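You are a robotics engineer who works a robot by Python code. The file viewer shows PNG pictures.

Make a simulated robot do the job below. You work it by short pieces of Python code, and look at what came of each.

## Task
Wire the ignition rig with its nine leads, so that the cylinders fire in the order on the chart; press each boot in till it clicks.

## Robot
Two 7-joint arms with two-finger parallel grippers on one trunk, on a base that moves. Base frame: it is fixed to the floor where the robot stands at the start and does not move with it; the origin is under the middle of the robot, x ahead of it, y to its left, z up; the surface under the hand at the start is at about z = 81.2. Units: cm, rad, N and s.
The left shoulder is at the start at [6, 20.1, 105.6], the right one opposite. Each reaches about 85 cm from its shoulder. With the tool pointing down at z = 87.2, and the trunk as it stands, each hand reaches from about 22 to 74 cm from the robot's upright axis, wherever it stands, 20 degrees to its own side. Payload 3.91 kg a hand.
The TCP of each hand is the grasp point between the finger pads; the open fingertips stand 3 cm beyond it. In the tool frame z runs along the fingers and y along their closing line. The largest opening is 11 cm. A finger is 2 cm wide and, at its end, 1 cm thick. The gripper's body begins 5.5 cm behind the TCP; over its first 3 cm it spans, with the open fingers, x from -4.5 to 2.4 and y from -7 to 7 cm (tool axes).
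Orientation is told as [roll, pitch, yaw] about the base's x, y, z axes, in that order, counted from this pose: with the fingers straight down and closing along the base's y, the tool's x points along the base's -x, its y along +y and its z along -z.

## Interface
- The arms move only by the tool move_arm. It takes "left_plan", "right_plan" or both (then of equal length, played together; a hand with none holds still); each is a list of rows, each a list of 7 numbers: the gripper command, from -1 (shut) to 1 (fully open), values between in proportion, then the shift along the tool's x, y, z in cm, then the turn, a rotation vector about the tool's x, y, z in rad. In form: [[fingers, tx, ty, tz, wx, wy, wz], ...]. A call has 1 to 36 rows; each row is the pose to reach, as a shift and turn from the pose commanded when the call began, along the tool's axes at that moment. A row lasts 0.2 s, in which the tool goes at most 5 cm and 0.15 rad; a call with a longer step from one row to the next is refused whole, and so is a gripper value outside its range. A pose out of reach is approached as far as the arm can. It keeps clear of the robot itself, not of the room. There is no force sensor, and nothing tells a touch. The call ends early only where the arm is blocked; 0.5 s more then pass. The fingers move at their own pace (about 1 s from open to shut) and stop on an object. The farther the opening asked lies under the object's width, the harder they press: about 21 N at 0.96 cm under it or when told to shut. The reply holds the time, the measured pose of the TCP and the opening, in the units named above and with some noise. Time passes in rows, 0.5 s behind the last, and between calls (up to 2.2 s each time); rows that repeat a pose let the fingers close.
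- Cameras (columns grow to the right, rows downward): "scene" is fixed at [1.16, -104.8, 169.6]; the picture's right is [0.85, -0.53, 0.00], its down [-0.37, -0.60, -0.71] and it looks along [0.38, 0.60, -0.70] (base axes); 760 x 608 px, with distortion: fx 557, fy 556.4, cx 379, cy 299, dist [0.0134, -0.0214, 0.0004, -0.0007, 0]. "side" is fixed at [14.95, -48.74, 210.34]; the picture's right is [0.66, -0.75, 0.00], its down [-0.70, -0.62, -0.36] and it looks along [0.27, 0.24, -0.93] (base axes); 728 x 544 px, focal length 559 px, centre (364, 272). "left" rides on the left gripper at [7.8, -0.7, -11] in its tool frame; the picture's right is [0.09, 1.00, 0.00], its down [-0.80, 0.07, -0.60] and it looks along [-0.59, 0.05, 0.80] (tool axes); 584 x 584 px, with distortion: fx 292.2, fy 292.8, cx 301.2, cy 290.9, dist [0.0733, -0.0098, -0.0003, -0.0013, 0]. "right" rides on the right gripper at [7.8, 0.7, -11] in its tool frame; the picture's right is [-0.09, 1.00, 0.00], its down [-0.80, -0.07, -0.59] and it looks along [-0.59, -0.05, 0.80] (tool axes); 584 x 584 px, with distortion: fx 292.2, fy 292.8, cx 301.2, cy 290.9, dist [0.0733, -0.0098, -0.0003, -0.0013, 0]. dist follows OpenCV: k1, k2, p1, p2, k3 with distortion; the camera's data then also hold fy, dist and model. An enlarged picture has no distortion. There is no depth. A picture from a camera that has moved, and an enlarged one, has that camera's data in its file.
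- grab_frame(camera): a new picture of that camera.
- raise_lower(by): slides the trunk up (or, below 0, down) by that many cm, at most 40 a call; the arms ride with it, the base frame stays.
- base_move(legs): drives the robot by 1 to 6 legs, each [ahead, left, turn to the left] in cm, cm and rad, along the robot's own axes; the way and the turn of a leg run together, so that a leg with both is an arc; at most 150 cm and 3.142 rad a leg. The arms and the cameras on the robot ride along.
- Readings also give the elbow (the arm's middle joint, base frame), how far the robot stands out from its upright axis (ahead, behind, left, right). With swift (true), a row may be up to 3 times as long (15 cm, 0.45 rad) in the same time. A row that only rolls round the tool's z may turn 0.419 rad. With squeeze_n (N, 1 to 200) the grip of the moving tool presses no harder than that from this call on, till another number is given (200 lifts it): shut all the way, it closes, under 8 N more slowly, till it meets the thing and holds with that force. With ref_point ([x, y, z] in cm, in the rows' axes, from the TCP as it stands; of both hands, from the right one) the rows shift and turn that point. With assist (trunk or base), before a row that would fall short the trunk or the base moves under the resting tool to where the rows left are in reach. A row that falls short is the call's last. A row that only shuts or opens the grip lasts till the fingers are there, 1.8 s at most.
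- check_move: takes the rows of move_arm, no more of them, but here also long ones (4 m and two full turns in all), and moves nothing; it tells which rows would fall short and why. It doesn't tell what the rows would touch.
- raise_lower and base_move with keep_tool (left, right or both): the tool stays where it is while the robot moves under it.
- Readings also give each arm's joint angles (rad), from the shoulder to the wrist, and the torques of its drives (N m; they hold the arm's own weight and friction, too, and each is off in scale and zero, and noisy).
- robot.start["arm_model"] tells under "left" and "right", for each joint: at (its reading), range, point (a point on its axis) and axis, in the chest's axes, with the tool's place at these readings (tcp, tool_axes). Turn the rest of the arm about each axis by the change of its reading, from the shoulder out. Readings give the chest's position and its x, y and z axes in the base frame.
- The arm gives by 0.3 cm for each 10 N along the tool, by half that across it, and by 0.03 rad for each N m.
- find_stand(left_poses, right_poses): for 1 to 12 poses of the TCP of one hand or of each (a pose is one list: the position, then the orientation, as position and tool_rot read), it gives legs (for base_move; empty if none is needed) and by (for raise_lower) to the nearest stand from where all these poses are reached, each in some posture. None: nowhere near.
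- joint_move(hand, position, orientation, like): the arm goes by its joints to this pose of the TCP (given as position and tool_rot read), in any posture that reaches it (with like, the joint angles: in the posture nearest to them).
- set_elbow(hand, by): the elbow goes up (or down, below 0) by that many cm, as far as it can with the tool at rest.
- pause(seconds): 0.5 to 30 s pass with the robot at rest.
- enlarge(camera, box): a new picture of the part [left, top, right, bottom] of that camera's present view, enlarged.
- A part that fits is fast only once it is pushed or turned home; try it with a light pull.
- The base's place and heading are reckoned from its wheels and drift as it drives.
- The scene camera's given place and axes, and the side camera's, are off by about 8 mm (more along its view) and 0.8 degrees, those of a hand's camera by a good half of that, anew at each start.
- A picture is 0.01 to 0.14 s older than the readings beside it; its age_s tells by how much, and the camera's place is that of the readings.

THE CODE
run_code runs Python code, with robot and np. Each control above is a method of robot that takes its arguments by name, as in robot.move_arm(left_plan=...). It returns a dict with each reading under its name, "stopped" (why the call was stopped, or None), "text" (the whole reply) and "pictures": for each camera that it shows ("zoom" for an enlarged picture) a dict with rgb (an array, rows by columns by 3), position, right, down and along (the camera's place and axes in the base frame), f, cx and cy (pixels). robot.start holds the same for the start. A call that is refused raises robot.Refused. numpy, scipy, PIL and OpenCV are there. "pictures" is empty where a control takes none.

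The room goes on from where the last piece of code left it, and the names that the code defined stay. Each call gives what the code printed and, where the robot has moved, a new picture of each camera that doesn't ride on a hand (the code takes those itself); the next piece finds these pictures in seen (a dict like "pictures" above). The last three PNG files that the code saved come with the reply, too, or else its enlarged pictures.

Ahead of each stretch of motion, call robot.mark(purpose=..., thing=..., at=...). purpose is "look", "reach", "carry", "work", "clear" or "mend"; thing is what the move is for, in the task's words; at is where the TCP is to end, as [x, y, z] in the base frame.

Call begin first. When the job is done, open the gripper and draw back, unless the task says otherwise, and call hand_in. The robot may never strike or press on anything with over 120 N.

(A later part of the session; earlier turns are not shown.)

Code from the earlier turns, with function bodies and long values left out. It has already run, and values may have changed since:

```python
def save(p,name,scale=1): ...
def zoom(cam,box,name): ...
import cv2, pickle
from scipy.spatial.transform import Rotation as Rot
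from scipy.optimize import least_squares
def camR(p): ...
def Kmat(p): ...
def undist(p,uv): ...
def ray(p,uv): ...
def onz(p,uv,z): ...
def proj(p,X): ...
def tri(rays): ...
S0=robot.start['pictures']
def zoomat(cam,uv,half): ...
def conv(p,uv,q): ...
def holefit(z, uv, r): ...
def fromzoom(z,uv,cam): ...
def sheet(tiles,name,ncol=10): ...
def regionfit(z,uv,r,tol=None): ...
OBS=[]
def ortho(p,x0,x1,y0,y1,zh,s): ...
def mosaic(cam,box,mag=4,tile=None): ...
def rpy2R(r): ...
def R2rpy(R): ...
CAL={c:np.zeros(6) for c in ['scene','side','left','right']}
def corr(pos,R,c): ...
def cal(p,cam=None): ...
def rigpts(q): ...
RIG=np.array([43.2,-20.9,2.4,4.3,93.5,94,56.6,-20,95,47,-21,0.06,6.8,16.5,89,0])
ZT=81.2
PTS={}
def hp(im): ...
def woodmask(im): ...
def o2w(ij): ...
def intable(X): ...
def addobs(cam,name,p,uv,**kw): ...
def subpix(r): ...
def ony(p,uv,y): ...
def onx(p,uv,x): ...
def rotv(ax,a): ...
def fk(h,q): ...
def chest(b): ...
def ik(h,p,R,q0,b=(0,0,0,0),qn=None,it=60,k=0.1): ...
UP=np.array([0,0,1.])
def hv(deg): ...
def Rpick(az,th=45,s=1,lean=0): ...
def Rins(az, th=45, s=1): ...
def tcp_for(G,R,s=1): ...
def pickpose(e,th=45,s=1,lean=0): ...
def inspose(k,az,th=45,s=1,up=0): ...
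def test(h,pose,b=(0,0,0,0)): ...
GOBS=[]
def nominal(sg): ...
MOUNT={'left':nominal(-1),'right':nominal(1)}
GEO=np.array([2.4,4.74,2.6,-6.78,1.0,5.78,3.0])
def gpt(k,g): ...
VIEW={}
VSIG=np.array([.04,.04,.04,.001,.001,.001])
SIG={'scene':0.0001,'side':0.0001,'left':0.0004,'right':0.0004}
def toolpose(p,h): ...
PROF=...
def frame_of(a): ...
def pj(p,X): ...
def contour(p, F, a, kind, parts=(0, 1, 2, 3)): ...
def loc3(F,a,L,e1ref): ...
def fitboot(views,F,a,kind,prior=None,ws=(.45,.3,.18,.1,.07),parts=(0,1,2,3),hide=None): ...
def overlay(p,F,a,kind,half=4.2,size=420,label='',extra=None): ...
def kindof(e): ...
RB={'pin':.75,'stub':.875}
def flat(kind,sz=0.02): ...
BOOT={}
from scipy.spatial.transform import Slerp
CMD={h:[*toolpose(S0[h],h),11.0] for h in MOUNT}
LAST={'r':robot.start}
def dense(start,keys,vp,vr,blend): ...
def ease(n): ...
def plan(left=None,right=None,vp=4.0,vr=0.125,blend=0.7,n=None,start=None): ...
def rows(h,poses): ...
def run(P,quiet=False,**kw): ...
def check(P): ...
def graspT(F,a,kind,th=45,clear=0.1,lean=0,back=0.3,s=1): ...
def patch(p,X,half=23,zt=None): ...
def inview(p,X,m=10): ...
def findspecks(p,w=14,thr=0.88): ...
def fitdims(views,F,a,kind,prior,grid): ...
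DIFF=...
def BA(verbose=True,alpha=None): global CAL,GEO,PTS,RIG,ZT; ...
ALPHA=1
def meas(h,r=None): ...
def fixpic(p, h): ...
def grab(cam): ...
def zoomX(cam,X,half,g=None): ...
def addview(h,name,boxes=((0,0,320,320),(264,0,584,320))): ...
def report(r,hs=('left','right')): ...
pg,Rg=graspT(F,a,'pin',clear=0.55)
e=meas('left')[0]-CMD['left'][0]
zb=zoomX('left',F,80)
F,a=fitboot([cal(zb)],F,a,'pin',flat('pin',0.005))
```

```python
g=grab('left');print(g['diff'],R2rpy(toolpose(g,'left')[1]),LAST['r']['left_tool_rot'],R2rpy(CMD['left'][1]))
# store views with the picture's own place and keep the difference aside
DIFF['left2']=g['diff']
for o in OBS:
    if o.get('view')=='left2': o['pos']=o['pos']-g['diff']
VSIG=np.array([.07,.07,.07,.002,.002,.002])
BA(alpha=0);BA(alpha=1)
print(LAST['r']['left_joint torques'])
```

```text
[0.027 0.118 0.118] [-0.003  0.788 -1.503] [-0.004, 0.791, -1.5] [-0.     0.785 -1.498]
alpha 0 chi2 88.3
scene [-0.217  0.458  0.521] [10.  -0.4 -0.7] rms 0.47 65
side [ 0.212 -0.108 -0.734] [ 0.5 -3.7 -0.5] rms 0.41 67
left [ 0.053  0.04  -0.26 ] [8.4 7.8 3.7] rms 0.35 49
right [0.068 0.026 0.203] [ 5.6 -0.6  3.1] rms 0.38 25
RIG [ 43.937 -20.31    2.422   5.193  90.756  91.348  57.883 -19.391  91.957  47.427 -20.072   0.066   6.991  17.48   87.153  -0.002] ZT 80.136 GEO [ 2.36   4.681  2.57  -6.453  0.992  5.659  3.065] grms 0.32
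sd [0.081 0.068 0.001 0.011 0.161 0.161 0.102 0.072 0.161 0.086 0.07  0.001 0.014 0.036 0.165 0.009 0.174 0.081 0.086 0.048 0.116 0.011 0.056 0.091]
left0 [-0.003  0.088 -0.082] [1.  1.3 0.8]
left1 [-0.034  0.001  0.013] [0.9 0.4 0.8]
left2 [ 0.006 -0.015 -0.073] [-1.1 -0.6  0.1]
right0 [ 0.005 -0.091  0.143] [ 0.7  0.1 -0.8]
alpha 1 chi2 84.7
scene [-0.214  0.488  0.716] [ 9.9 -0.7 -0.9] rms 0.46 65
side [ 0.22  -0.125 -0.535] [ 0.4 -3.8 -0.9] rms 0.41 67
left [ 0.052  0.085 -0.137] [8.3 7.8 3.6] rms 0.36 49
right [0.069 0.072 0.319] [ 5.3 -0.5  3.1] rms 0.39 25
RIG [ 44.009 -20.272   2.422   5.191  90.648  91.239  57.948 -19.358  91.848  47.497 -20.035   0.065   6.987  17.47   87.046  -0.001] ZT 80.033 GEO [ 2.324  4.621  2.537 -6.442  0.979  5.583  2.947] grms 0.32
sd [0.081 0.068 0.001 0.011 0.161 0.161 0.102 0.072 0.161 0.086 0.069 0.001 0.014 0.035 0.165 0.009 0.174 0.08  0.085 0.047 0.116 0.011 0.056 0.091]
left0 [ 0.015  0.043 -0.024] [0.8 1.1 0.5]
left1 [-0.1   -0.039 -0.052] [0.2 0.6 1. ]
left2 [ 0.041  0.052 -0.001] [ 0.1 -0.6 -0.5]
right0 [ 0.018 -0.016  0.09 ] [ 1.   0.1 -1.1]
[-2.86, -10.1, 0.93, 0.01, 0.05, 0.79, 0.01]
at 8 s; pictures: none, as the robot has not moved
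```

```python
ALPHA=0.5;BA(False)
def rawgrab(h): return robot.grab_frame(camera=h)['pictures'][h]
PC={}
def handpose(h):
    r=LAST['r'];key=(h,r['time'])
    if key not in PC:
        tp,R=toolpose(rawgrab(h),h);p2,R2=meas(h);PC[key]=((tp+p2)/2,R,(p2-tp))
    return PC[key][:2]
def fixpic(p,h):
    p['cam']=h
    if h in MOUNT:
        tp,R=toolpose(p,h);p['position']=np.array(p['position'])+handpose(h)[0]-tp
    return p
def report(r,hs=('left','right')):
    print('t',r['time'],'stopped',r['stopped'],'chest',r['chest position'])
    for h in hs:
        p,R=handpose(h);print(h,p,'d',p-CMD[h][0],'dr',(Rot.from_matrix(R@CMD[h][1].T).as_rotvec()*1000).round(1),'w',r[h+'_width'],'df',PC[h,r['time']][2].round(2),'\n   q',r[h+'_joint angles'],'el',r[h+'_elbow'],'\n   tq',r[h+'_joint torques'])
zb=zoomX('left',F,80);F,a=fitboot([cal(zb)],F,a,'pin',flat('pin',0.005));print(F,a,ZT)
pg,Rg=graspT(F,a,'pin',clear=0.0)
p,R=handpose('left');print(pg-p)
r=run(plan(left=[(CMD['left'][0]+pg-p,Rg,3.0)],n=2))
```

```text
alpha 0.5 chi2 84.1
[25.835 19.305 80.864] [-0.072  0.997  0.001] 80.08456523992342
[-0.027 -0.037 -0.318]
t 8.5 stopped None chest [0.13, -0.08, 105.55]
left [26.178 16.189 82.999] d [ 0.018 -0.07   0.18 ] dr [ 0.2 -0.8 -1.9] w 3.04 df [-0.04  0.04  0.04] 
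   q [-0.518, 1.045, 0.087, 2.218, -1.018, 1.133, 0.187] el [31.3, 12.55, 126.47] 
   tq [-3.27, -10.87, 1.34, 0.36, 0.14, 0.87, -0.04]
at 9 s; pictures: scene, side, 228_zoom.png
```

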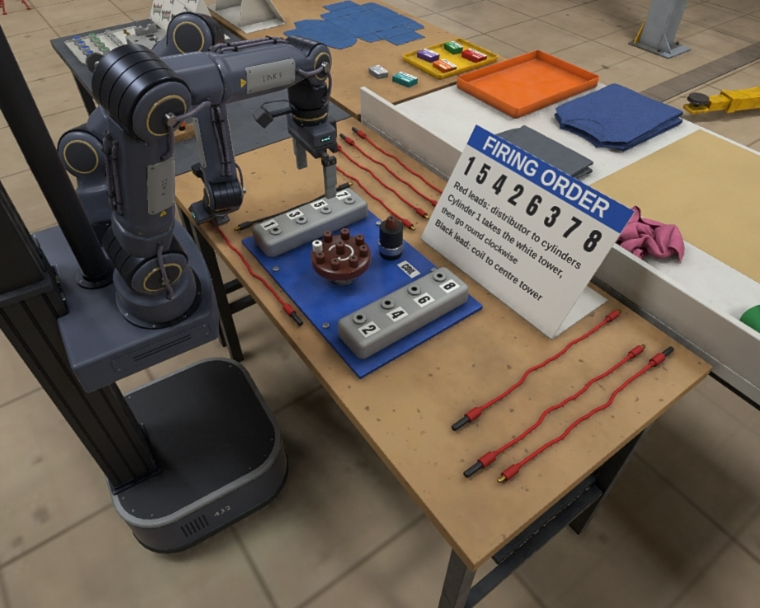

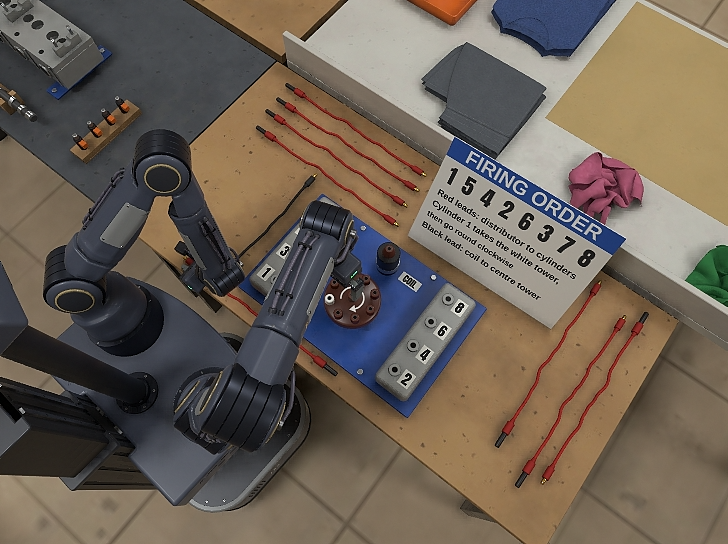

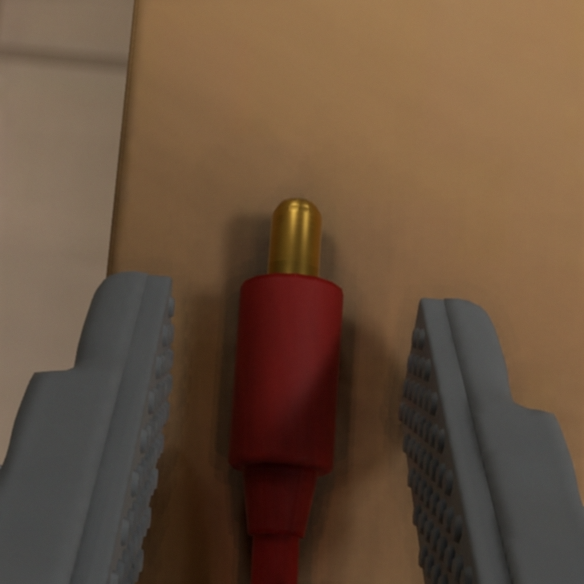

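```python
r=run(plan(left=[(CMD['left'][0]-UP*0.22,Rg,2.3)],n=2))
p,R=handpose('left');print('corner',p+R@[-1,0,3])
```

```text
t 9.3 stopped None chest [0.11, -0.1, 105.56]
left [26.074 16.069 82.8  ] d [-0.086 -0.19   0.202] dr [ 2.3  2.  -1.8] w 2.31 df [ 0.01  0.02 -0.14] 
   q [-0.518, 1.052, 0.087, 2.217, -1.018, 1.131, 0.188] el [31.57, 12.4, 126.26] 
   tq [-2.9, -10.28, 1.02, -0.23, 0.01, 0.52, -0.02]
corner [25.969 17.486 79.976]
at 9 s; pictures: scene, side
```

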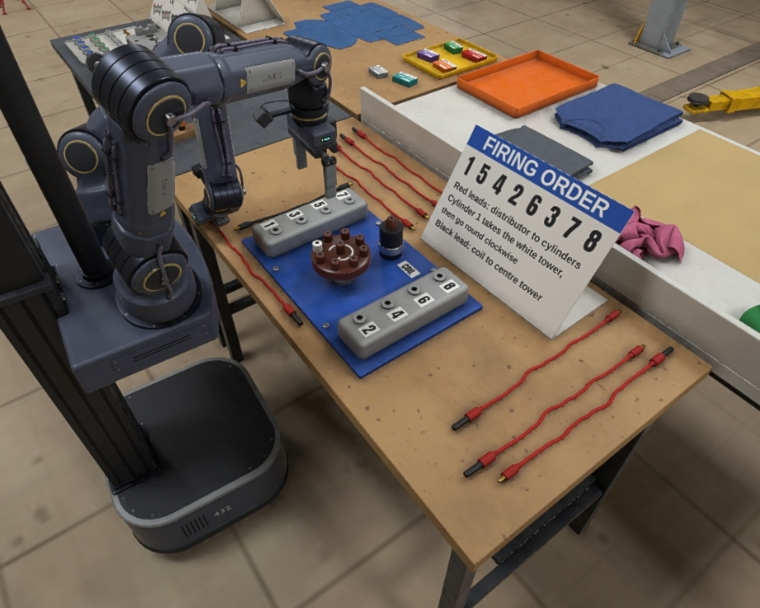

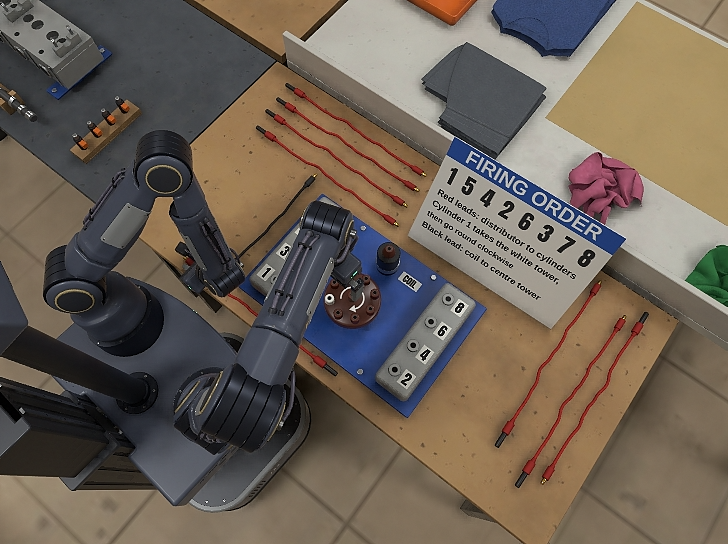

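```python
p0=CMD['left'][0]+UP*0.06
r=run({'left':[[p0,Rg,0.0]]*3})
robot.mark(purpose='carry',thing='near red lead',at=[28.,13.,95.])
R1=Rpick(94,0)
r=run(plan(left=[(p0+UP*3+[0,-0.8,0],Rg,0),(np.array([28,13,95.]),R1,0)]))
g=grab('left');save(g,'l.png',1.3)
zs=zoom('scene',[160,130,360,340],'zs.png')
```

```text
t 10.5 stopped None chest [0.14, -0.09, 105.55]
left [26.098 16.032 82.801] d [-0.061 -0.227  0.143] dr [ 3.   2.2 -2.3] w 1.45 df [ 0.02  0.04 -0.14] 
   q [-0.52, 1.052, 0.087, 2.215, -1.016, 1.133, 0.188] el [31.2, 12.36, 126.32] 
   tq [-2.66, -9.95, 1.25, 0.87, 0.35, 0.69, -0.03]
t 12.9 stopped None chest [0.1, -0.04, 105.55]
left [27.974 12.992 95.085] d [-0.026 -0.008  0.085] dr [-0.7 -4.1 -4.4] w 1.46 df [ 0.13 -0.   -0.05] 
   q [-0.094, 0.22, 0.375, 2.354, -0.548, 0.824, -0.613] el [13.32, 30.92, 136.84] 
   tq [-2.24, -5.87, 2.0, -3.7, -0.03, 0.04, 0.04]
at 14 s; pictures: scene, side, l.png, zs.png
```

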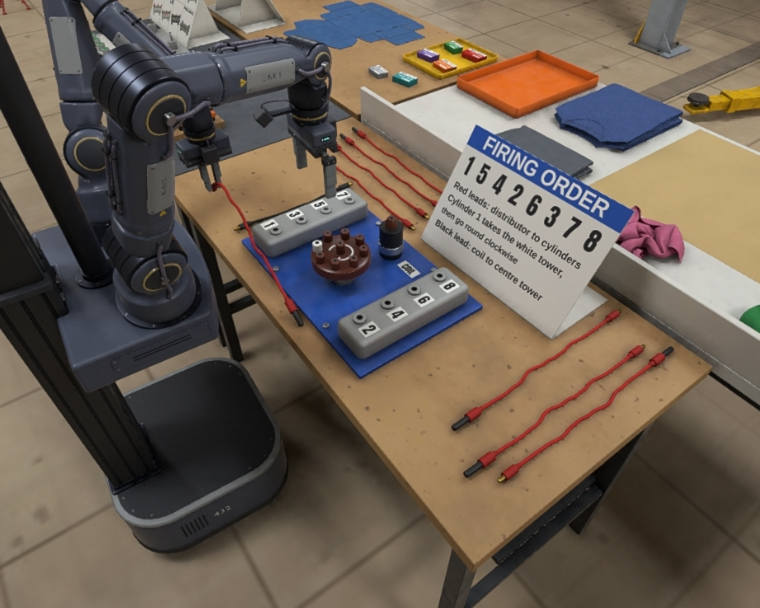

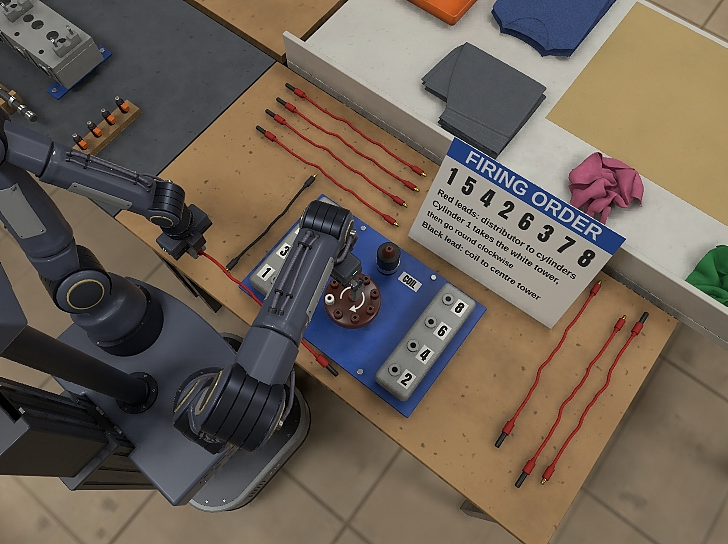

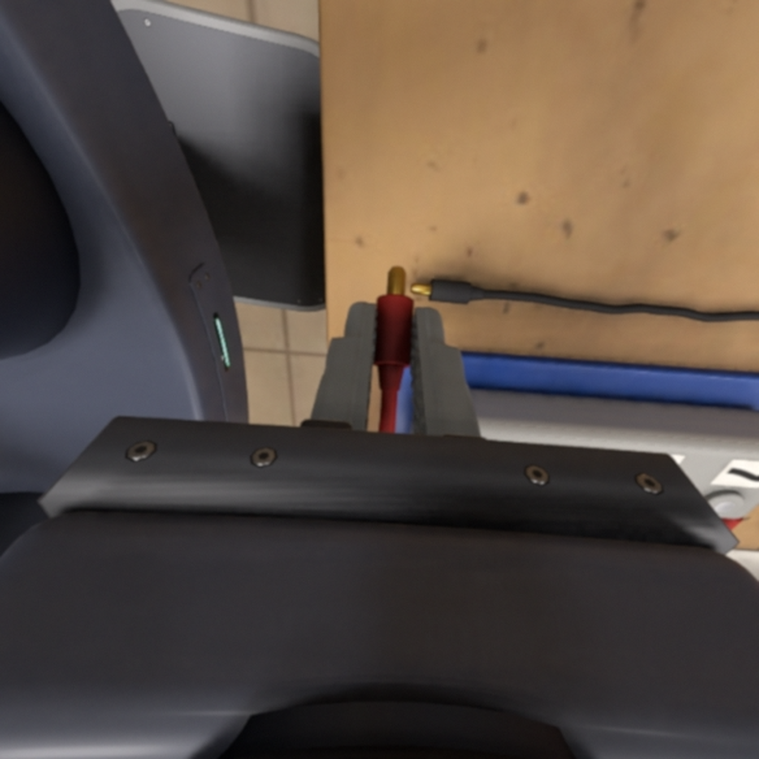

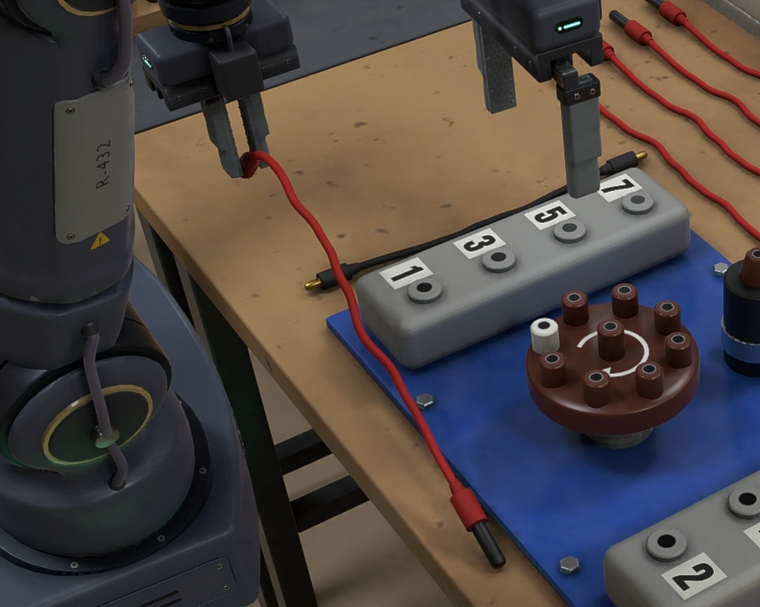

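```python
def intool(p,h):
    q=dict(p);pos,R=corr(*MOUNT[h],CAL[h]);q.update(position=pos,right=R[0],down=R[1],along=R[2]);return q
def nominal_inhand(kind,th=45,clear=0.05,back=0.3):
    pg,Rg=graspT(np.zeros(3),hv(0),kind,th,clear,back=back);return Rg.T@(-pg),Rg.T@hv(0)
INH={}
def inhand(h,kind,th=45,init=None,sF=0.12,sa=0.15,show=True):
    F0,a0=init or nominal_inhand(kind,th)
    g=intool(dict(rawgrab(h)),h);z=intool(zoomat(h,proj(g,F0-a0*(0.7 if kind=='pin' else -0.2))[0],62 if kind=='pin' else 80),h)
    n0=np.cross(a0,[0,1,0]);G0=F0-1.6*a0
    pr=lambda F,a: np.array([((F-1.6*a)[1])/0.06,a[1]/0.03,((F-1.6*a-G0)@n0)/sF,(a@n0)/sa])
    F,a=fitboot([z],F0,a0,kind,pr,ws=(.5,.35,.2,.12,.07,.05))
    INH[h]=(F,a,kind);print(h,'in hand F',F,'a',a,'tilt',np.degrees(np.arctan2(a[2],a[0])).round(1),'off-axis',((F-1.6*a-G0)@n0).round(2),'along',((F-F0)@a0).round(2))
    return overlay(z,F,a,kind,size=520,half=3.2 if kind=='pin' else 4.4,label=h)
PROF['pin']=[(-2.8,0,.79,.79),(0,1.1,.39,.39),(1.1,1.42,.39,.2),(-3.8,-2.8,.4,.56)];RB['pin']=.79
t1=inhand('left','pin')
ZT=80.0
k='stub';F,a=BOOT['Ns'];vs=[cal(zoomX(c,F,55)) for c in ('scene','side')]+[cal(zoomX('right',F,90))]
F,a=fitboot(vs,[29,-25.3,80.9],a,k,None,ws=(.8,.6,.4,.3,.18,.1));print(F,a)
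sheet([t1]+[overlay(v,F,a,k,size=520,half=5) for v in vs],'b.png',2)
zs=cal(zs,'scene')
for uv in [(250,160),(270,160),(290,195),(320,235),(345,290),(365,340),(395,380),(425,440),(455,485)]: print(onx(zs,uv,28.3))
```

```text
left in hand F [ 0.857 -0.005  3.705] a [0.733 0.001 0.681] tilt 42.9 off-axis -0.02 along 0.1
[ 29.381 -25.219  82.028] [ 0.02  -0.926 -0.376]
[28.3   12.944 92.853]
[28.3    6.308 96.596]
[28.3    2.637 95.432]
[28.3   -3.496 95.394]
[28.3   -7.135 92.522]
[28.3   -9.714 89.405]
[ 28.3   -15.355  89.537]
[ 28.3   -19.857  87.001]
[ 28.3   -24.848  86.531]
at 14 s; pictures: b.png
```

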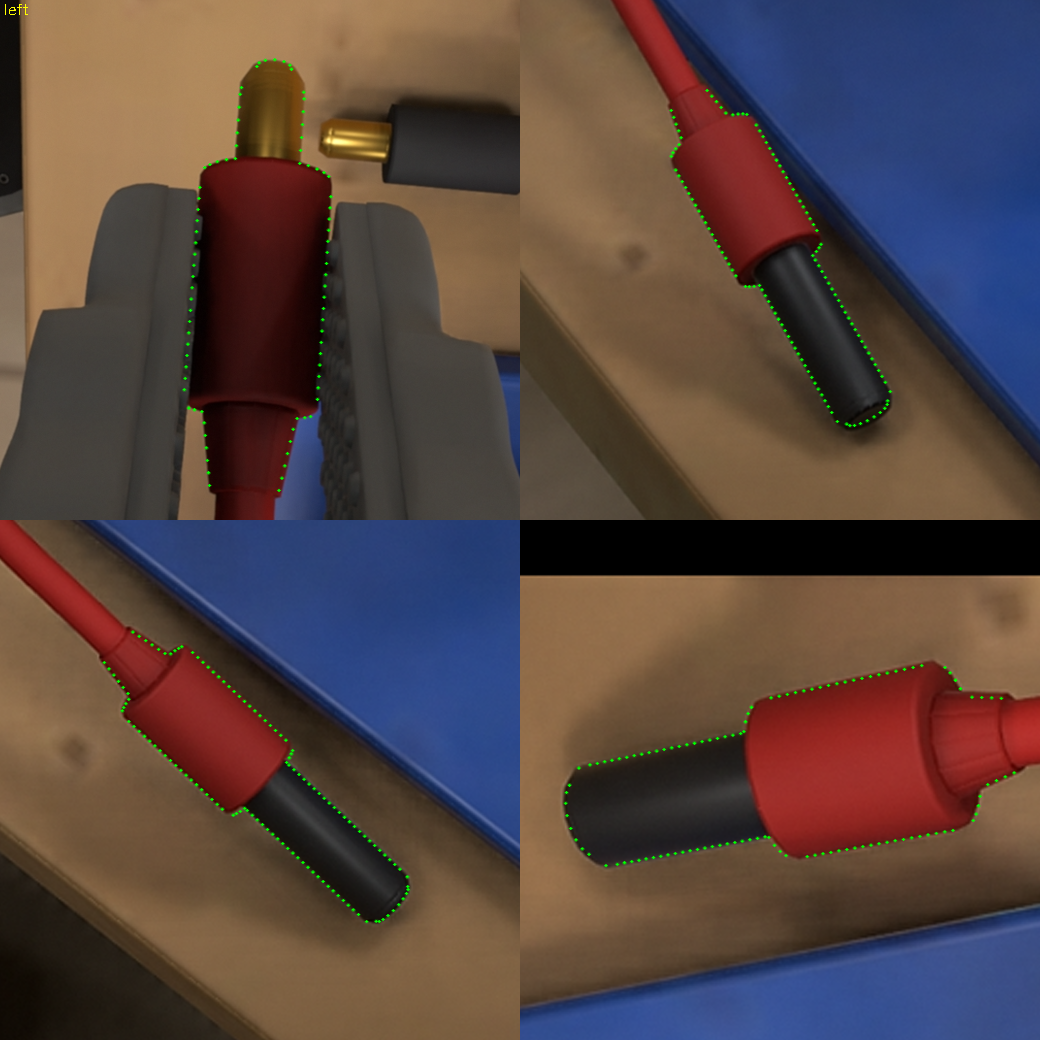

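```python
RB['stub']=.89
PROF['stub']=[(-2.8,0,.89,.89),(0,3.35,.585,.585),(3.35,3.52,.585,.43),(-3.8,-2.8,.4,.56)]
def want_inhand(th=45,h=1.1,back=0.3):
    t=np.radians(th);a=np.array([np.cos(t),0,np.sin(t)]);n=np.array([np.sin(t),0,-np.cos(t)])
    return np.array([-1,0,3.])+h*n+a*(2*np.cos(t)+back),a
def pose_for(F,a,Ft,at,yw):
    # tool pose that puts the in-hand boot (Ft, at) on (F, a), with the closing line nearest to yw
    def fr(a,y): y=y-a*(a@y);y=y/np.linalg.norm(y);return np.stack([a,y,np.cross(a,y)],1)
    R=fr(np.array(a,float),np.array(yw,float))@fr(at,np.array([0,1.,0])).T
    return np.array(F)-R@Ft,R
def pick_pose(F,a,**kw):
    az=np.degrees(np.arctan2(a[1],a[0]));return pose_for(F,a,*want_inhand(**kw),Rpick(az)[:,1])
BOOT['Ns']=(F,a)
pg,Rg=pick_pose(F,a);print(pg,'corner',pg+Rg@[-1,0,3])
P=plan(right=[(pg+np.array([1,0,10.]),Rg,3.4),(pg+UP*4,Rg,3.2)]);check(P)
robot.mark(purpose='reach',thing='plug boot of the near red lead',at=list(map(float,pg)))
r=run(P)
vs=[cal(zoomX('right',F,70)),cal(zoomX('scene',F,55))]
F,a=fitboot(vs,F,a,'stub',None,ws=(.4,.3,.18,.1));print(F,a)
sheet([overlay(v,F,a,'stub',size=520,half=5) for v in vs],'b.png',2)
addview('right','right1');DIFF['right1']=0
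```

```text
[ 29.332 -22.972  84.807] corner [ 29.337 -23.218  81.654]
17 rows: every row is in reach
t 17.5 stopped None chest [0.09, -0.03, 105.55]
right [ 29.175 -22.965  88.687] d [-0.157  0.007 -0.119] dr [ 4.5  1.3 -2.1] w 3.36 df [-0.09 -0.07 -0.07] 
   q [-0.087, 0.469, 0.168, 2.403, -1.14, 0.908, -0.328] el [21.4, -29.17, 134.58] 
   tq [-2.09, -8.29, 1.49, -2.07, -0.28, 0.32, -0.01]
[ 29.394 -25.134  81.942] [ 0.02  -0.938 -0.346]
right1 0 specks
at 17 s; pictures: scene, side, b.png
```

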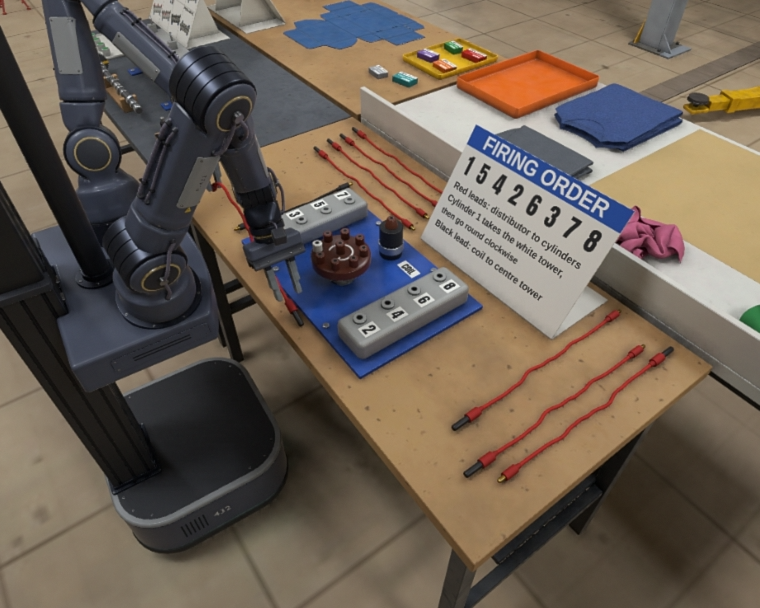

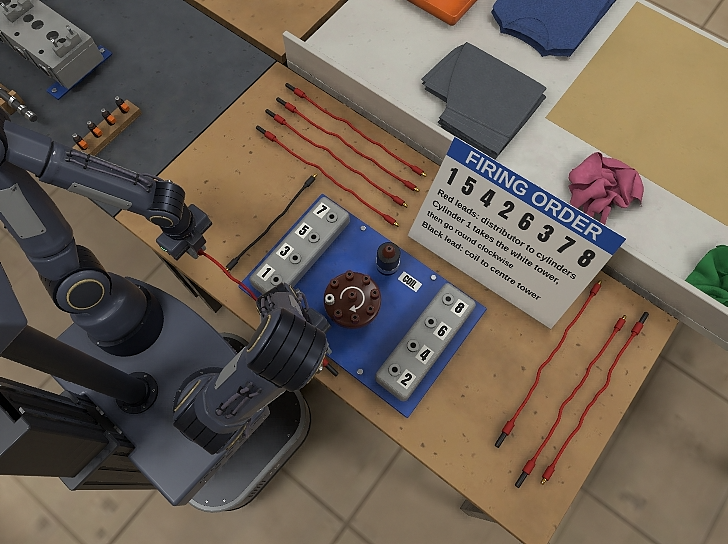

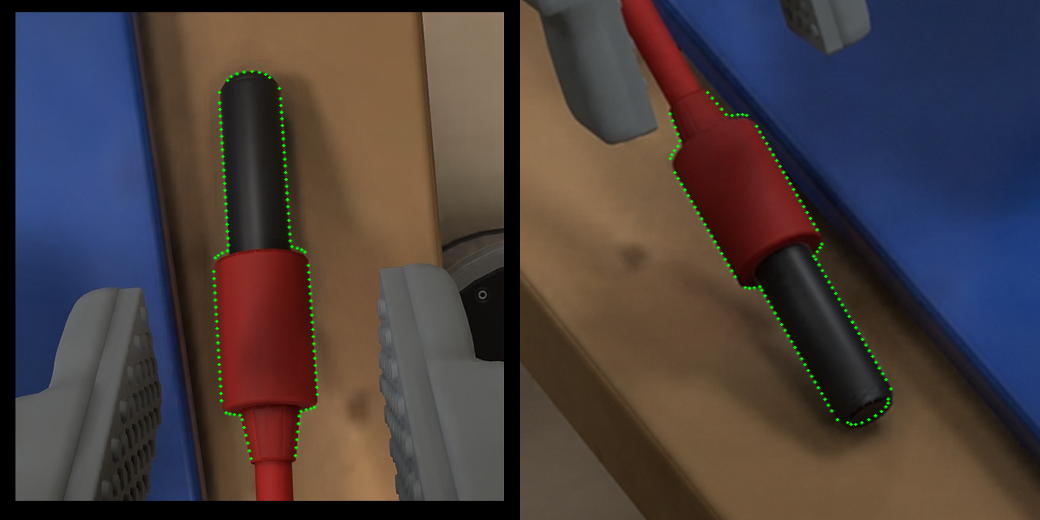

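```python
pg,Rg=pick_pose(F,a)
e=handpose('right')[0]-CMD['right'][0];e[2]=0.03
P=plan(right=[(pg-e*0.6,Rg,2.8)],vp=1.6)
P['right']+= [[P['right'][-1][0],Rg,0.0]]*3
r=run(P)
t2=inhand('right','stub',init=want_inhand())
save(t2,'b.png')
```

```text
t 20.4 stopped None chest [0.13, -0.06, 105.6]
right [ 29.306 -22.847  84.543] d [-0.132 -0.045 -0.086] dr [ 0.9  1.  -1.7] w 1.65 df [ 0.15  0.07 -0.05] 
   q [-0.117, 0.66, 0.098, 2.393, -1.323, 0.86, -0.112] el [26.62, -27.17, 131.72] 
   tq [-2.67, -10.64, 1.28, -0.56, -0.04, 0.36, -0.04]
right in hand F [0.961 0.013 3.345] a [ 0.74  -0.001  0.672] tilt 42.2 off-axis 0.03 along -0.08
at 21 s; pictures: scene, side, b.png
```

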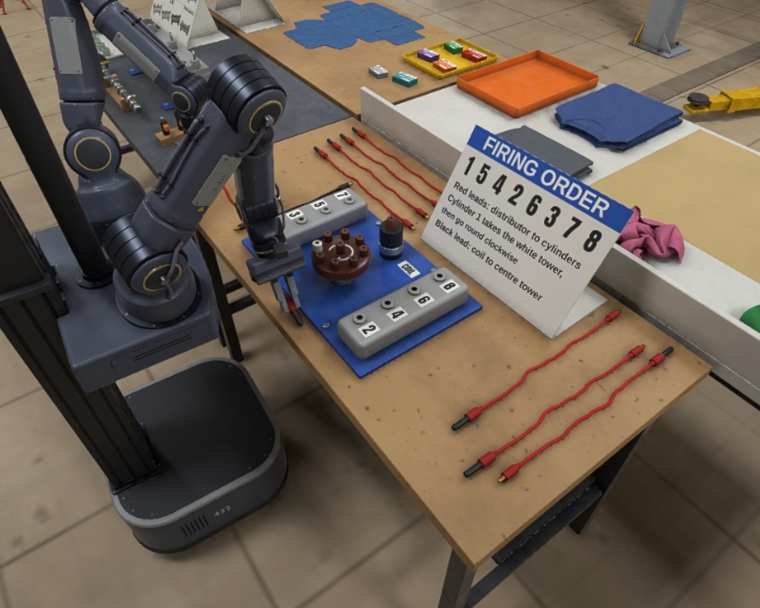

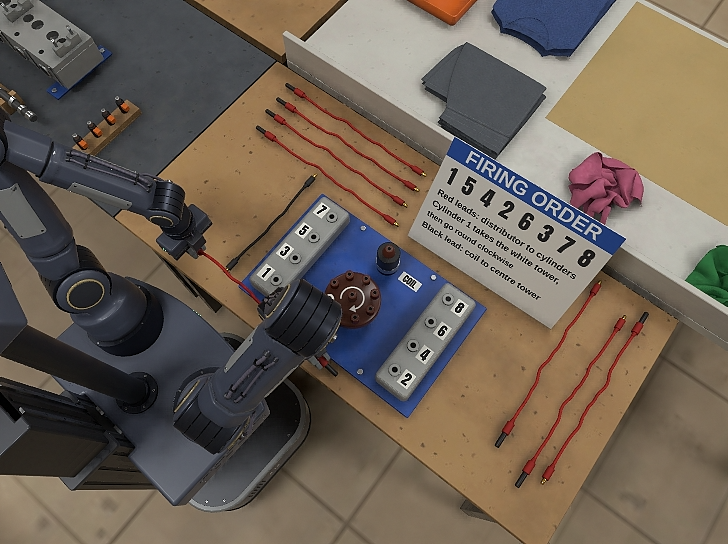

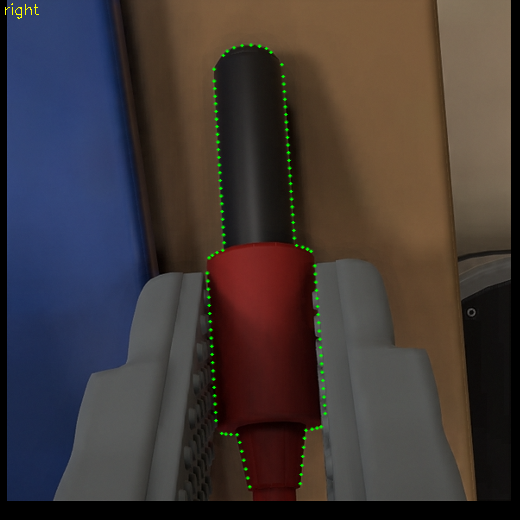

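```python
def boxpts(x,y,z,n=(3,5,3)):
    return np.array(np.meshgrid(np.linspace(*x,n[0]),np.linspace(*y,n[1]),np.linspace(*z,n[2]))).reshape(3,-1).T
def gripper_pts(h,w):
    sg=-1 if h=='left' else 1;G={}
    G['finger']=np.vstack([boxpts((-1,1),(s_*w/2,s_*(w/2+1)),(1.3,3),(3,2,3)) for s_ in(1,-1)]+[boxpts((-1.1,1.1),(s_*w/2,s_*(w/2+1.5)),(-5.5,1.2),(3,2,8)) for s_ in(1,-1)])
    G['body']=np.vstack([boxpts((-2.4,2.4),(-5.5,5.5),(-10,-5.5),(4,9,4)),boxpts((-4.5,-2.4),(-2.2,2.2),(-11,-5.5),(2,4,4))])
    ph=np.linspace(0,2*np.pi,12,endpoint=False)
    G['wrist']=np.vstack([np.c_[r*np.cos(ph),r*np.sin(ph),np.full(12,z)] for z,r in[(-11,3.6),(-14,3.8),(-17,4.2),(-20.5,5.2),(-24,4.2)]])
    c=MOUNT[h][0]-MOUNT[h][1][2]*1.5;G['camera']=np.vstack([c+boxpts((-1.7,1.7),(-1.7,1.7),(-1.6,1.6),(3,3,3))@MOUNT[h][1],boxpts((3.5,8),(sg*.5-.7,sg*.5+.7),(-13.5,-12),(4,2,2))])
    return G
def sdbox(P,c,half,R=np.eye(3)):
    q=np.abs((P-c)@R)-half;return np.linalg.norm(np.maximum(q,0),axis=-1)+np.minimum(q.max(-1),0)
def sdcyl(P,c,r,z0,z1):
    q=np.stack([np.linalg.norm(P[...,:2]-c[:2],axis=-1)-r,np.abs(P[...,2]-(z0+z1)/2)-(z1-z0)/2],-1);return np.linalg.norm(np.maximum(q,0),axis=-1)+np.minimum(q.max(-1),0)
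PLUGGED={};ARCH={}
W2B=[np.eye(3),np.zeros(3)]   # world -> robot's reckoned frame
def env(P):
    Rr=rotv(UP,RIG[11]);c=np.array([RIG[9],RIG[10],0]);ey=Rr[:,1];D={}
    D['table']=sdbox(P,np.array([57.3,-19.3,77.5]),np.array([32,64,2.5]),Rr)
    D['plate']=sdbox(P,c+[-1.2,0,80.6],np.array([16.3,25.5,.6]),Rr)
    D['bank']=np.minimum(*[sdbox(P,c+s_*19.2*ey+[0,0,83.9],np.array([14.5,4.3,2.7]),Rr) for s_ in(1,-1)])
    D['cap']=sdcyl(P,PTS['tc'],7.0,80,RIG[4]-2.0)
    D['towers']=np.min([sdcyl(P,PTS[k],1.0,85,PTS[k][2]) for k in PTS if k[0]=='t'],0)
    D['coil']=np.minimum(sdcyl(P,PTS['coil'],3.0,80,PTS['coil'][2]-2),sdcyl(P,PTS['coil'],1.3,80,PTS['coil'][2]))
    A_,B_,C_=np.array([67.0,-18.3,80.]),np.array([71.4,-59.1,80.]),np.array([82.3,-16.3,106.3]);u=(B_-A_)/np.linalg.norm(B_-A_);v=C_-A_;v-=u*(v@u);Lv=np.linalg.norm(v);v/=Lv
    D['chart']=sdbox(P,(A_+B_)/2+v*Lv/2,np.array([21,Lv/2+.5,.5]),np.stack([u,v,np.cross(u,v)],1))
    D['rail']=sdbox(P,np.array([112.5,-15,85]),np.array([20,64,5.5]),Rr)
    for k in PLUGGED: D['boot '+k]=sdcyl(P,PTS[k],.9,PTS[k][2],PTS[k][2]+3.8)
    for k,C in ARCH.items(): D['cable '+k]=np.linalg.norm(P[...,None,:]-C,axis=-1).min(-1)-0.35
    return D
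def clearance(P,lim=2.0,held=True):
    for h,poses in P.items():
        best={}
        for i,(p,R,w) in enumerate(poses):
            G=gripper_pts(h,max(w,1.5))
            if held and h in INH and w<1.6:
                F,a,k=INH[h];G['held']=F+np.outer(np.linspace(-3,1.4 if k=='pin' else 3.5,6),a)
            for part,X in G.items():
                for ob,d in env(p+X@R.T).items():
                    m=d.min()
                    if m<lim and m<best.get((part,ob),(9,))[0]: best[part,ob]=(round(float(m),1),i)
        print(h,len(poses),'rows; near:',best)
    if len(P)==2:
        ds=[];bs=[]
        for (p,R,w),(p2,R2,w2) in zip(P['left'],P['right']):
            A_=p+np.vstack(list(gripper_pts('left',w).values()))@R.T;B_=p2+np.vstack(list(gripper_pts('right',w2).values()))@R2.T
            ds.append(np.linalg.norm(A_[::2,None]-B_[None,::2],axis=-1).min())
            if 'left' in INH and 'right' in INH: bs.append(np.linalg.norm(p+R@(INH['left'][0]-3.8*INH['left'][1])-p2-R2@(INH['right'][0]-3.8*INH['right'][1])))
        print('hands apart',np.round(min(ds),1),'boot gap',np.round(bs,0))
TIP={'pin':1.42,'stub':3.52}
def plug_pose(h,k,az,gap):
    # gap: height of the tip over the hole's mouth
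    F,a,kind=INH[h];return pose_for(PTS[k]+UP*(TIP[kind]+gap),-UP,F,a,Rins(az)[:,1])
def addholes(cam,names,view=None,tol=22,show=True):
    tl=[];g=grab(cam) if cam in MOUNT else dict(S0[cam],cam=cam)
    for k in names:
        zz=zoomX(cam,PTS[k],58 if cam not in MOUNT else 48,g);q=cal(zz);u=pj(q,PTS[k]);r=zz['f']*(0.6 if k[0]=='c' and k!='coil' else 0.42)/np.linalg.norm(PTS[k]-q['position'])
        c,e=regionfit(zz,u,r,tol);ok=abs(max(e[1])/(2*r)-1)<0.2
        im=zz['rgb'].copy();cv2.ellipse(im,e,(0,255,0) if ok else (255,0,0),1)
        t=cv2.resize(cv2.getRectSubPix(im,(int(4*r),int(4*r)),(float(u[0]),float(u[1]))),(160,160));cv2.putText(t,cam[:2]+k+' %.2f'%(max(e[1])/(2*r)),(2,12),0,0.45,(255,255,0),1);tl.append(t)
        if ok: addobs(cam,k,zz,c,**({'view':view} if view else {}))
    return tl
tl=addholes('side',['c1','c3','c5','c7','t4','tc']);sheet(tl,'h.png',6)
pl,Rl=plug_pose('left','t2',-65,1.5);pr_,Rr_=plug_pose('right','c2',65,1.5)
pR,RR=CMD['right'][:2];pL,RL=CMD['left'][:2]
Rmid=Slerp([0,1],Rot.from_matrix([RR,Rr_]))
Lmid=Slerp([0,1],Rot.from_matrix([RL,Rl]))
P=plan(left=[(np.array([31,7,101.]),Lmid(.25).as_matrix(),0),(pl+[-3,4,5],Lmid(.9).as_matrix(),0),(pl,Rl,0,.6)],right=[(pR+[0,0,9],Rmid(.15).as_matrix(),0),(pr_+[-2,3,5],Rmid(.8).as_matrix(),0),(pr_,Rr_,0,.6)])
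check(P);clearance(P)
```

```text
15 rows: every row is in reach
left 15 rows; near: {('held', 'towers'): (1.5, 14)}
right 15 rows; near: {('finger', 'plate'): (2.0, 0), ('held', 'plate'): (1.6, 0)}
hands apart 17.5 boot gap [33. 31. 28. 27. 26. 25. 24. 23. 23. 22. 22. 22. 21. 21. 21.]
at 21 s; pictures: scene, side, h.png
```

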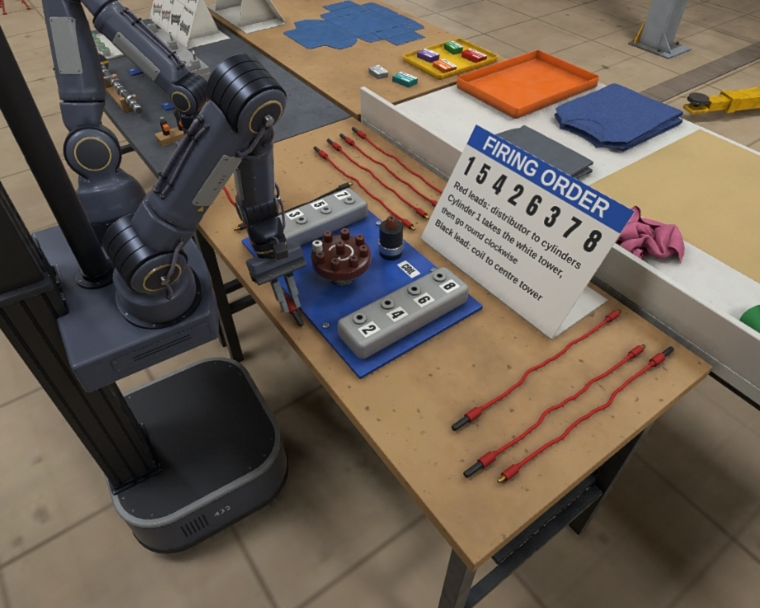

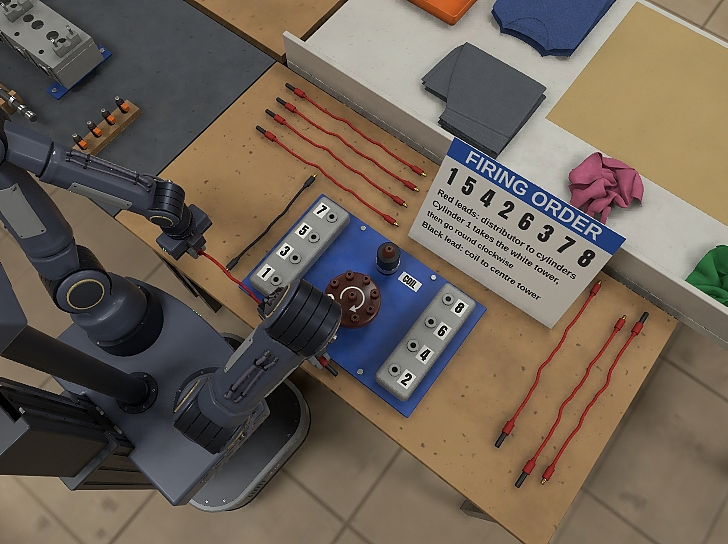

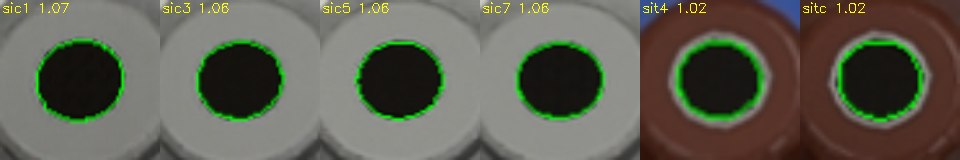

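```python
DIFF.pop('right1',None)
def BA(verbose=True,alpha=0.5):
    global RIG,ZT,PTS,CAL,GEO
    cams=list(CAL);names=sorted({o['name'] for o in OBS if o['name'].startswith('s')})
    vn=lambda o:o.get('view',o['cam']+'0')
    views=sorted({vn(o) for o in OBS if o['cam'] in MOUNT})
    nS=len(names);nV=len(views)
    x0=np.concatenate([np.concatenate([CAL[c] for c in cams]),RIG,[ZT],GEO]+[PTS[n][:2] for n in names]+[VIEW.get(v,np.zeros(6)) for v in views])
    ci=np.array([cams.index(o['cam']) for o in OBS]);pos=np.array([o['pos']+alpha*DIFF.get(vn(o),0) for o in OBS]);Rs=np.array([o['R'] for o in OBS]);nn=np.array([o['n'] for o in OBS])
    vi=np.array([views.index(vn(o)) if o['cam'] in MOUNT else nV for o in OBS])
    sg=np.array([o.get('sig',SIG[o['cam']]) for o in OBS])
    rn=list(rigpts(RIG));alln=rn+names;pi=np.array([alln.index(o['name']) for o in OBS])
    def unpack(x):
        P=rigpts(x[24:40]);return np.vstack([np.array([P[k] for k in rn]),np.c_[x[48:48+2*nS].reshape(-1,2),np.full(nS,x[40])]])
    def f(x,raw=False):
        C=x[:24].reshape(4,6);X=unpack(x)[pi];V=np.vstack([x[48+2*nS:].reshape(-1,6),np.zeros(6)]);CC=C[ci]+V[vi]
        c=np.einsum('nij,nj->ni',Rs,X-pos)-CC[:,:3]
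        c=Rot.from_rotvec(CC[:,3:]).apply(c)
        r=(c[:,:2]/c[:,2:]-nn)/sg[:,None]
        g=[];HC={h:corr(*MOUNT[h],C[cams.index(h)]) for h in MOUNT}
        for h,k,n in GOBS:
            p,R=HC[h];cc=R@(gpt(k,x[41:48])-p);g.append((cc[:2]/cc[2]-n)/0.001)
        if raw: return r,np.array(g)
        r=r/(1+(r**2).sum(1,keepdims=True)/9)**0.25
        pr=C/np.array([[.6,.6,1.2,.009,.009,.009]]*2+[[.3,.3,.5,.006,.006,.006]]*2)
        return np.concatenate([r.ravel(),np.ravel(g),pr.ravel(),(V[:-1]/VSIG).ravel(),[(x[40]-80.0)/0.04,(x[45]-1)/0.05,(x[47]-3)/0.1,(x[37]-17.5)/0.01]])
    s=least_squares(f,x0,x_scale='jac');x=s.x
    for i,c in enumerate(cams): CAL[c]=x[6*i:6*i+6]
    RIG=x[24:40];ZT=x[40];GEO=x[41:48];PTS.update(dict(zip(alln,unpack(x))))
    for i,v in enumerate(views): VIEW[v]=x[48+2*nS+6*i:54+2*nS+6*i]
    r,g=f(x,True);cov=np.linalg.pinv(s.jac.T@s.jac);sd=np.sqrt(np.diag(cov))
    for o,rr in zip(OBS,r): o['res']=rr
    print('chi2',round(2*s.cost,1))
    if verbose:
        for i,c in enumerate(cams): print(c,CAL[c][:3],np.round(CAL[c][3:]*1000,1),'sd',sd[6*i:6*i+3],'rms',np.sqrt((r[ci==i]**2).mean()).round(2),(ci==i).sum())
        print('RIG',RIG,'ZT',round(ZT,3),'GEO',GEO,'grms',np.sqrt((g**2).mean()).round(2));print('sd',sd[24:30])
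        for v in views: print(v,VIEW[v][:3],np.round(VIEW[v][3:]*1000,1))
BA()
robot.mark(purpose='carry',thing='red lead for cylinder 2',at=list(map(float,pl)))
r=run(P)
gl=grab('left');gr=grab('right');save(np.hstack([gl['rgb'],gr['rgb']]),'hands.png',1.2)
zs=zoom('scene',[260,150,460,350],'zs.png')
```

```text
chi2 84.1
scene [-0.152  0.541  0.487] [10.  -0.5 -0.7] sd [0.134 0.053 0.101] rms 0.47 65
side [ 0.267 -0.118 -0.746] [ 0.6 -3.8 -0.7] sd [0.095 0.074 0.09 ] rms 0.4 73
left [ 0.056  0.061 -0.155] [8.3 8.  3.6] sd [0.017 0.039 0.057] rms 0.35 49
right [0.065 0.048 0.301] [ 5.5 -0.8  3.1] sd [0.02  0.039 0.056] rms 0.36 25
RIG [ 44.009 -20.323   2.422   5.199  90.63   91.222  57.972 -19.405  91.831  47.501 -20.088   0.066   6.998  17.498  87.023  -0.003] ZT 79.998 GEO [ 2.348  4.625  2.539 -6.438  0.983  5.604  2.998] grms 0.31
sd [0.056 0.049 0.001 0.004 0.04  0.042]
left0 [ 0.022  0.072 -0.072] [0.9 1.  0.6]
left1 [-0.063 -0.021 -0.01 ] [0.5 0.5 0.9]
left2 [ 0.028  0.017 -0.021] [-0.4 -0.6 -0.2]
right0 [-0.011 -0.052  0.113] [ 0.8  0.3 -0.9]
t 24.4 stopped None chest [0.17, -0.22, 105.57]
left [ 48.169 -18.194  96.912] d [-0.09  -0.179  0.14 ] dr [-1.6 -2.7 -3.8] w 1.48 df [ 0.1  -0.01 -0.06] 
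   q [-0.396, 0.88, 0.298, 1.674, -0.391, 0.122, -0.29] el [29.85, 17.93, 129.48] 
   tq [-4.15, -13.92, 4.02, -4.99, 0.07, -0.86, 0.05]
right [ 37.175 -39.917  94.991] d [-0.212 -0.074 -0.089] dr [ 3.3 -3.7 -3.2] w 1.65 df [ 0.05 -0.03 -0.18] 
   q [0.784, 0.387, -0.134, 1.754, 0.613, 1.218, -2.388] el [15.22, -39.19, 131.8] 
   tq [-1.98, -14.55, 1.48, -3.43, 0.9, 0.45, -0.03]
at 24 s; pictures: scene, side, hands.png, zs.png
```

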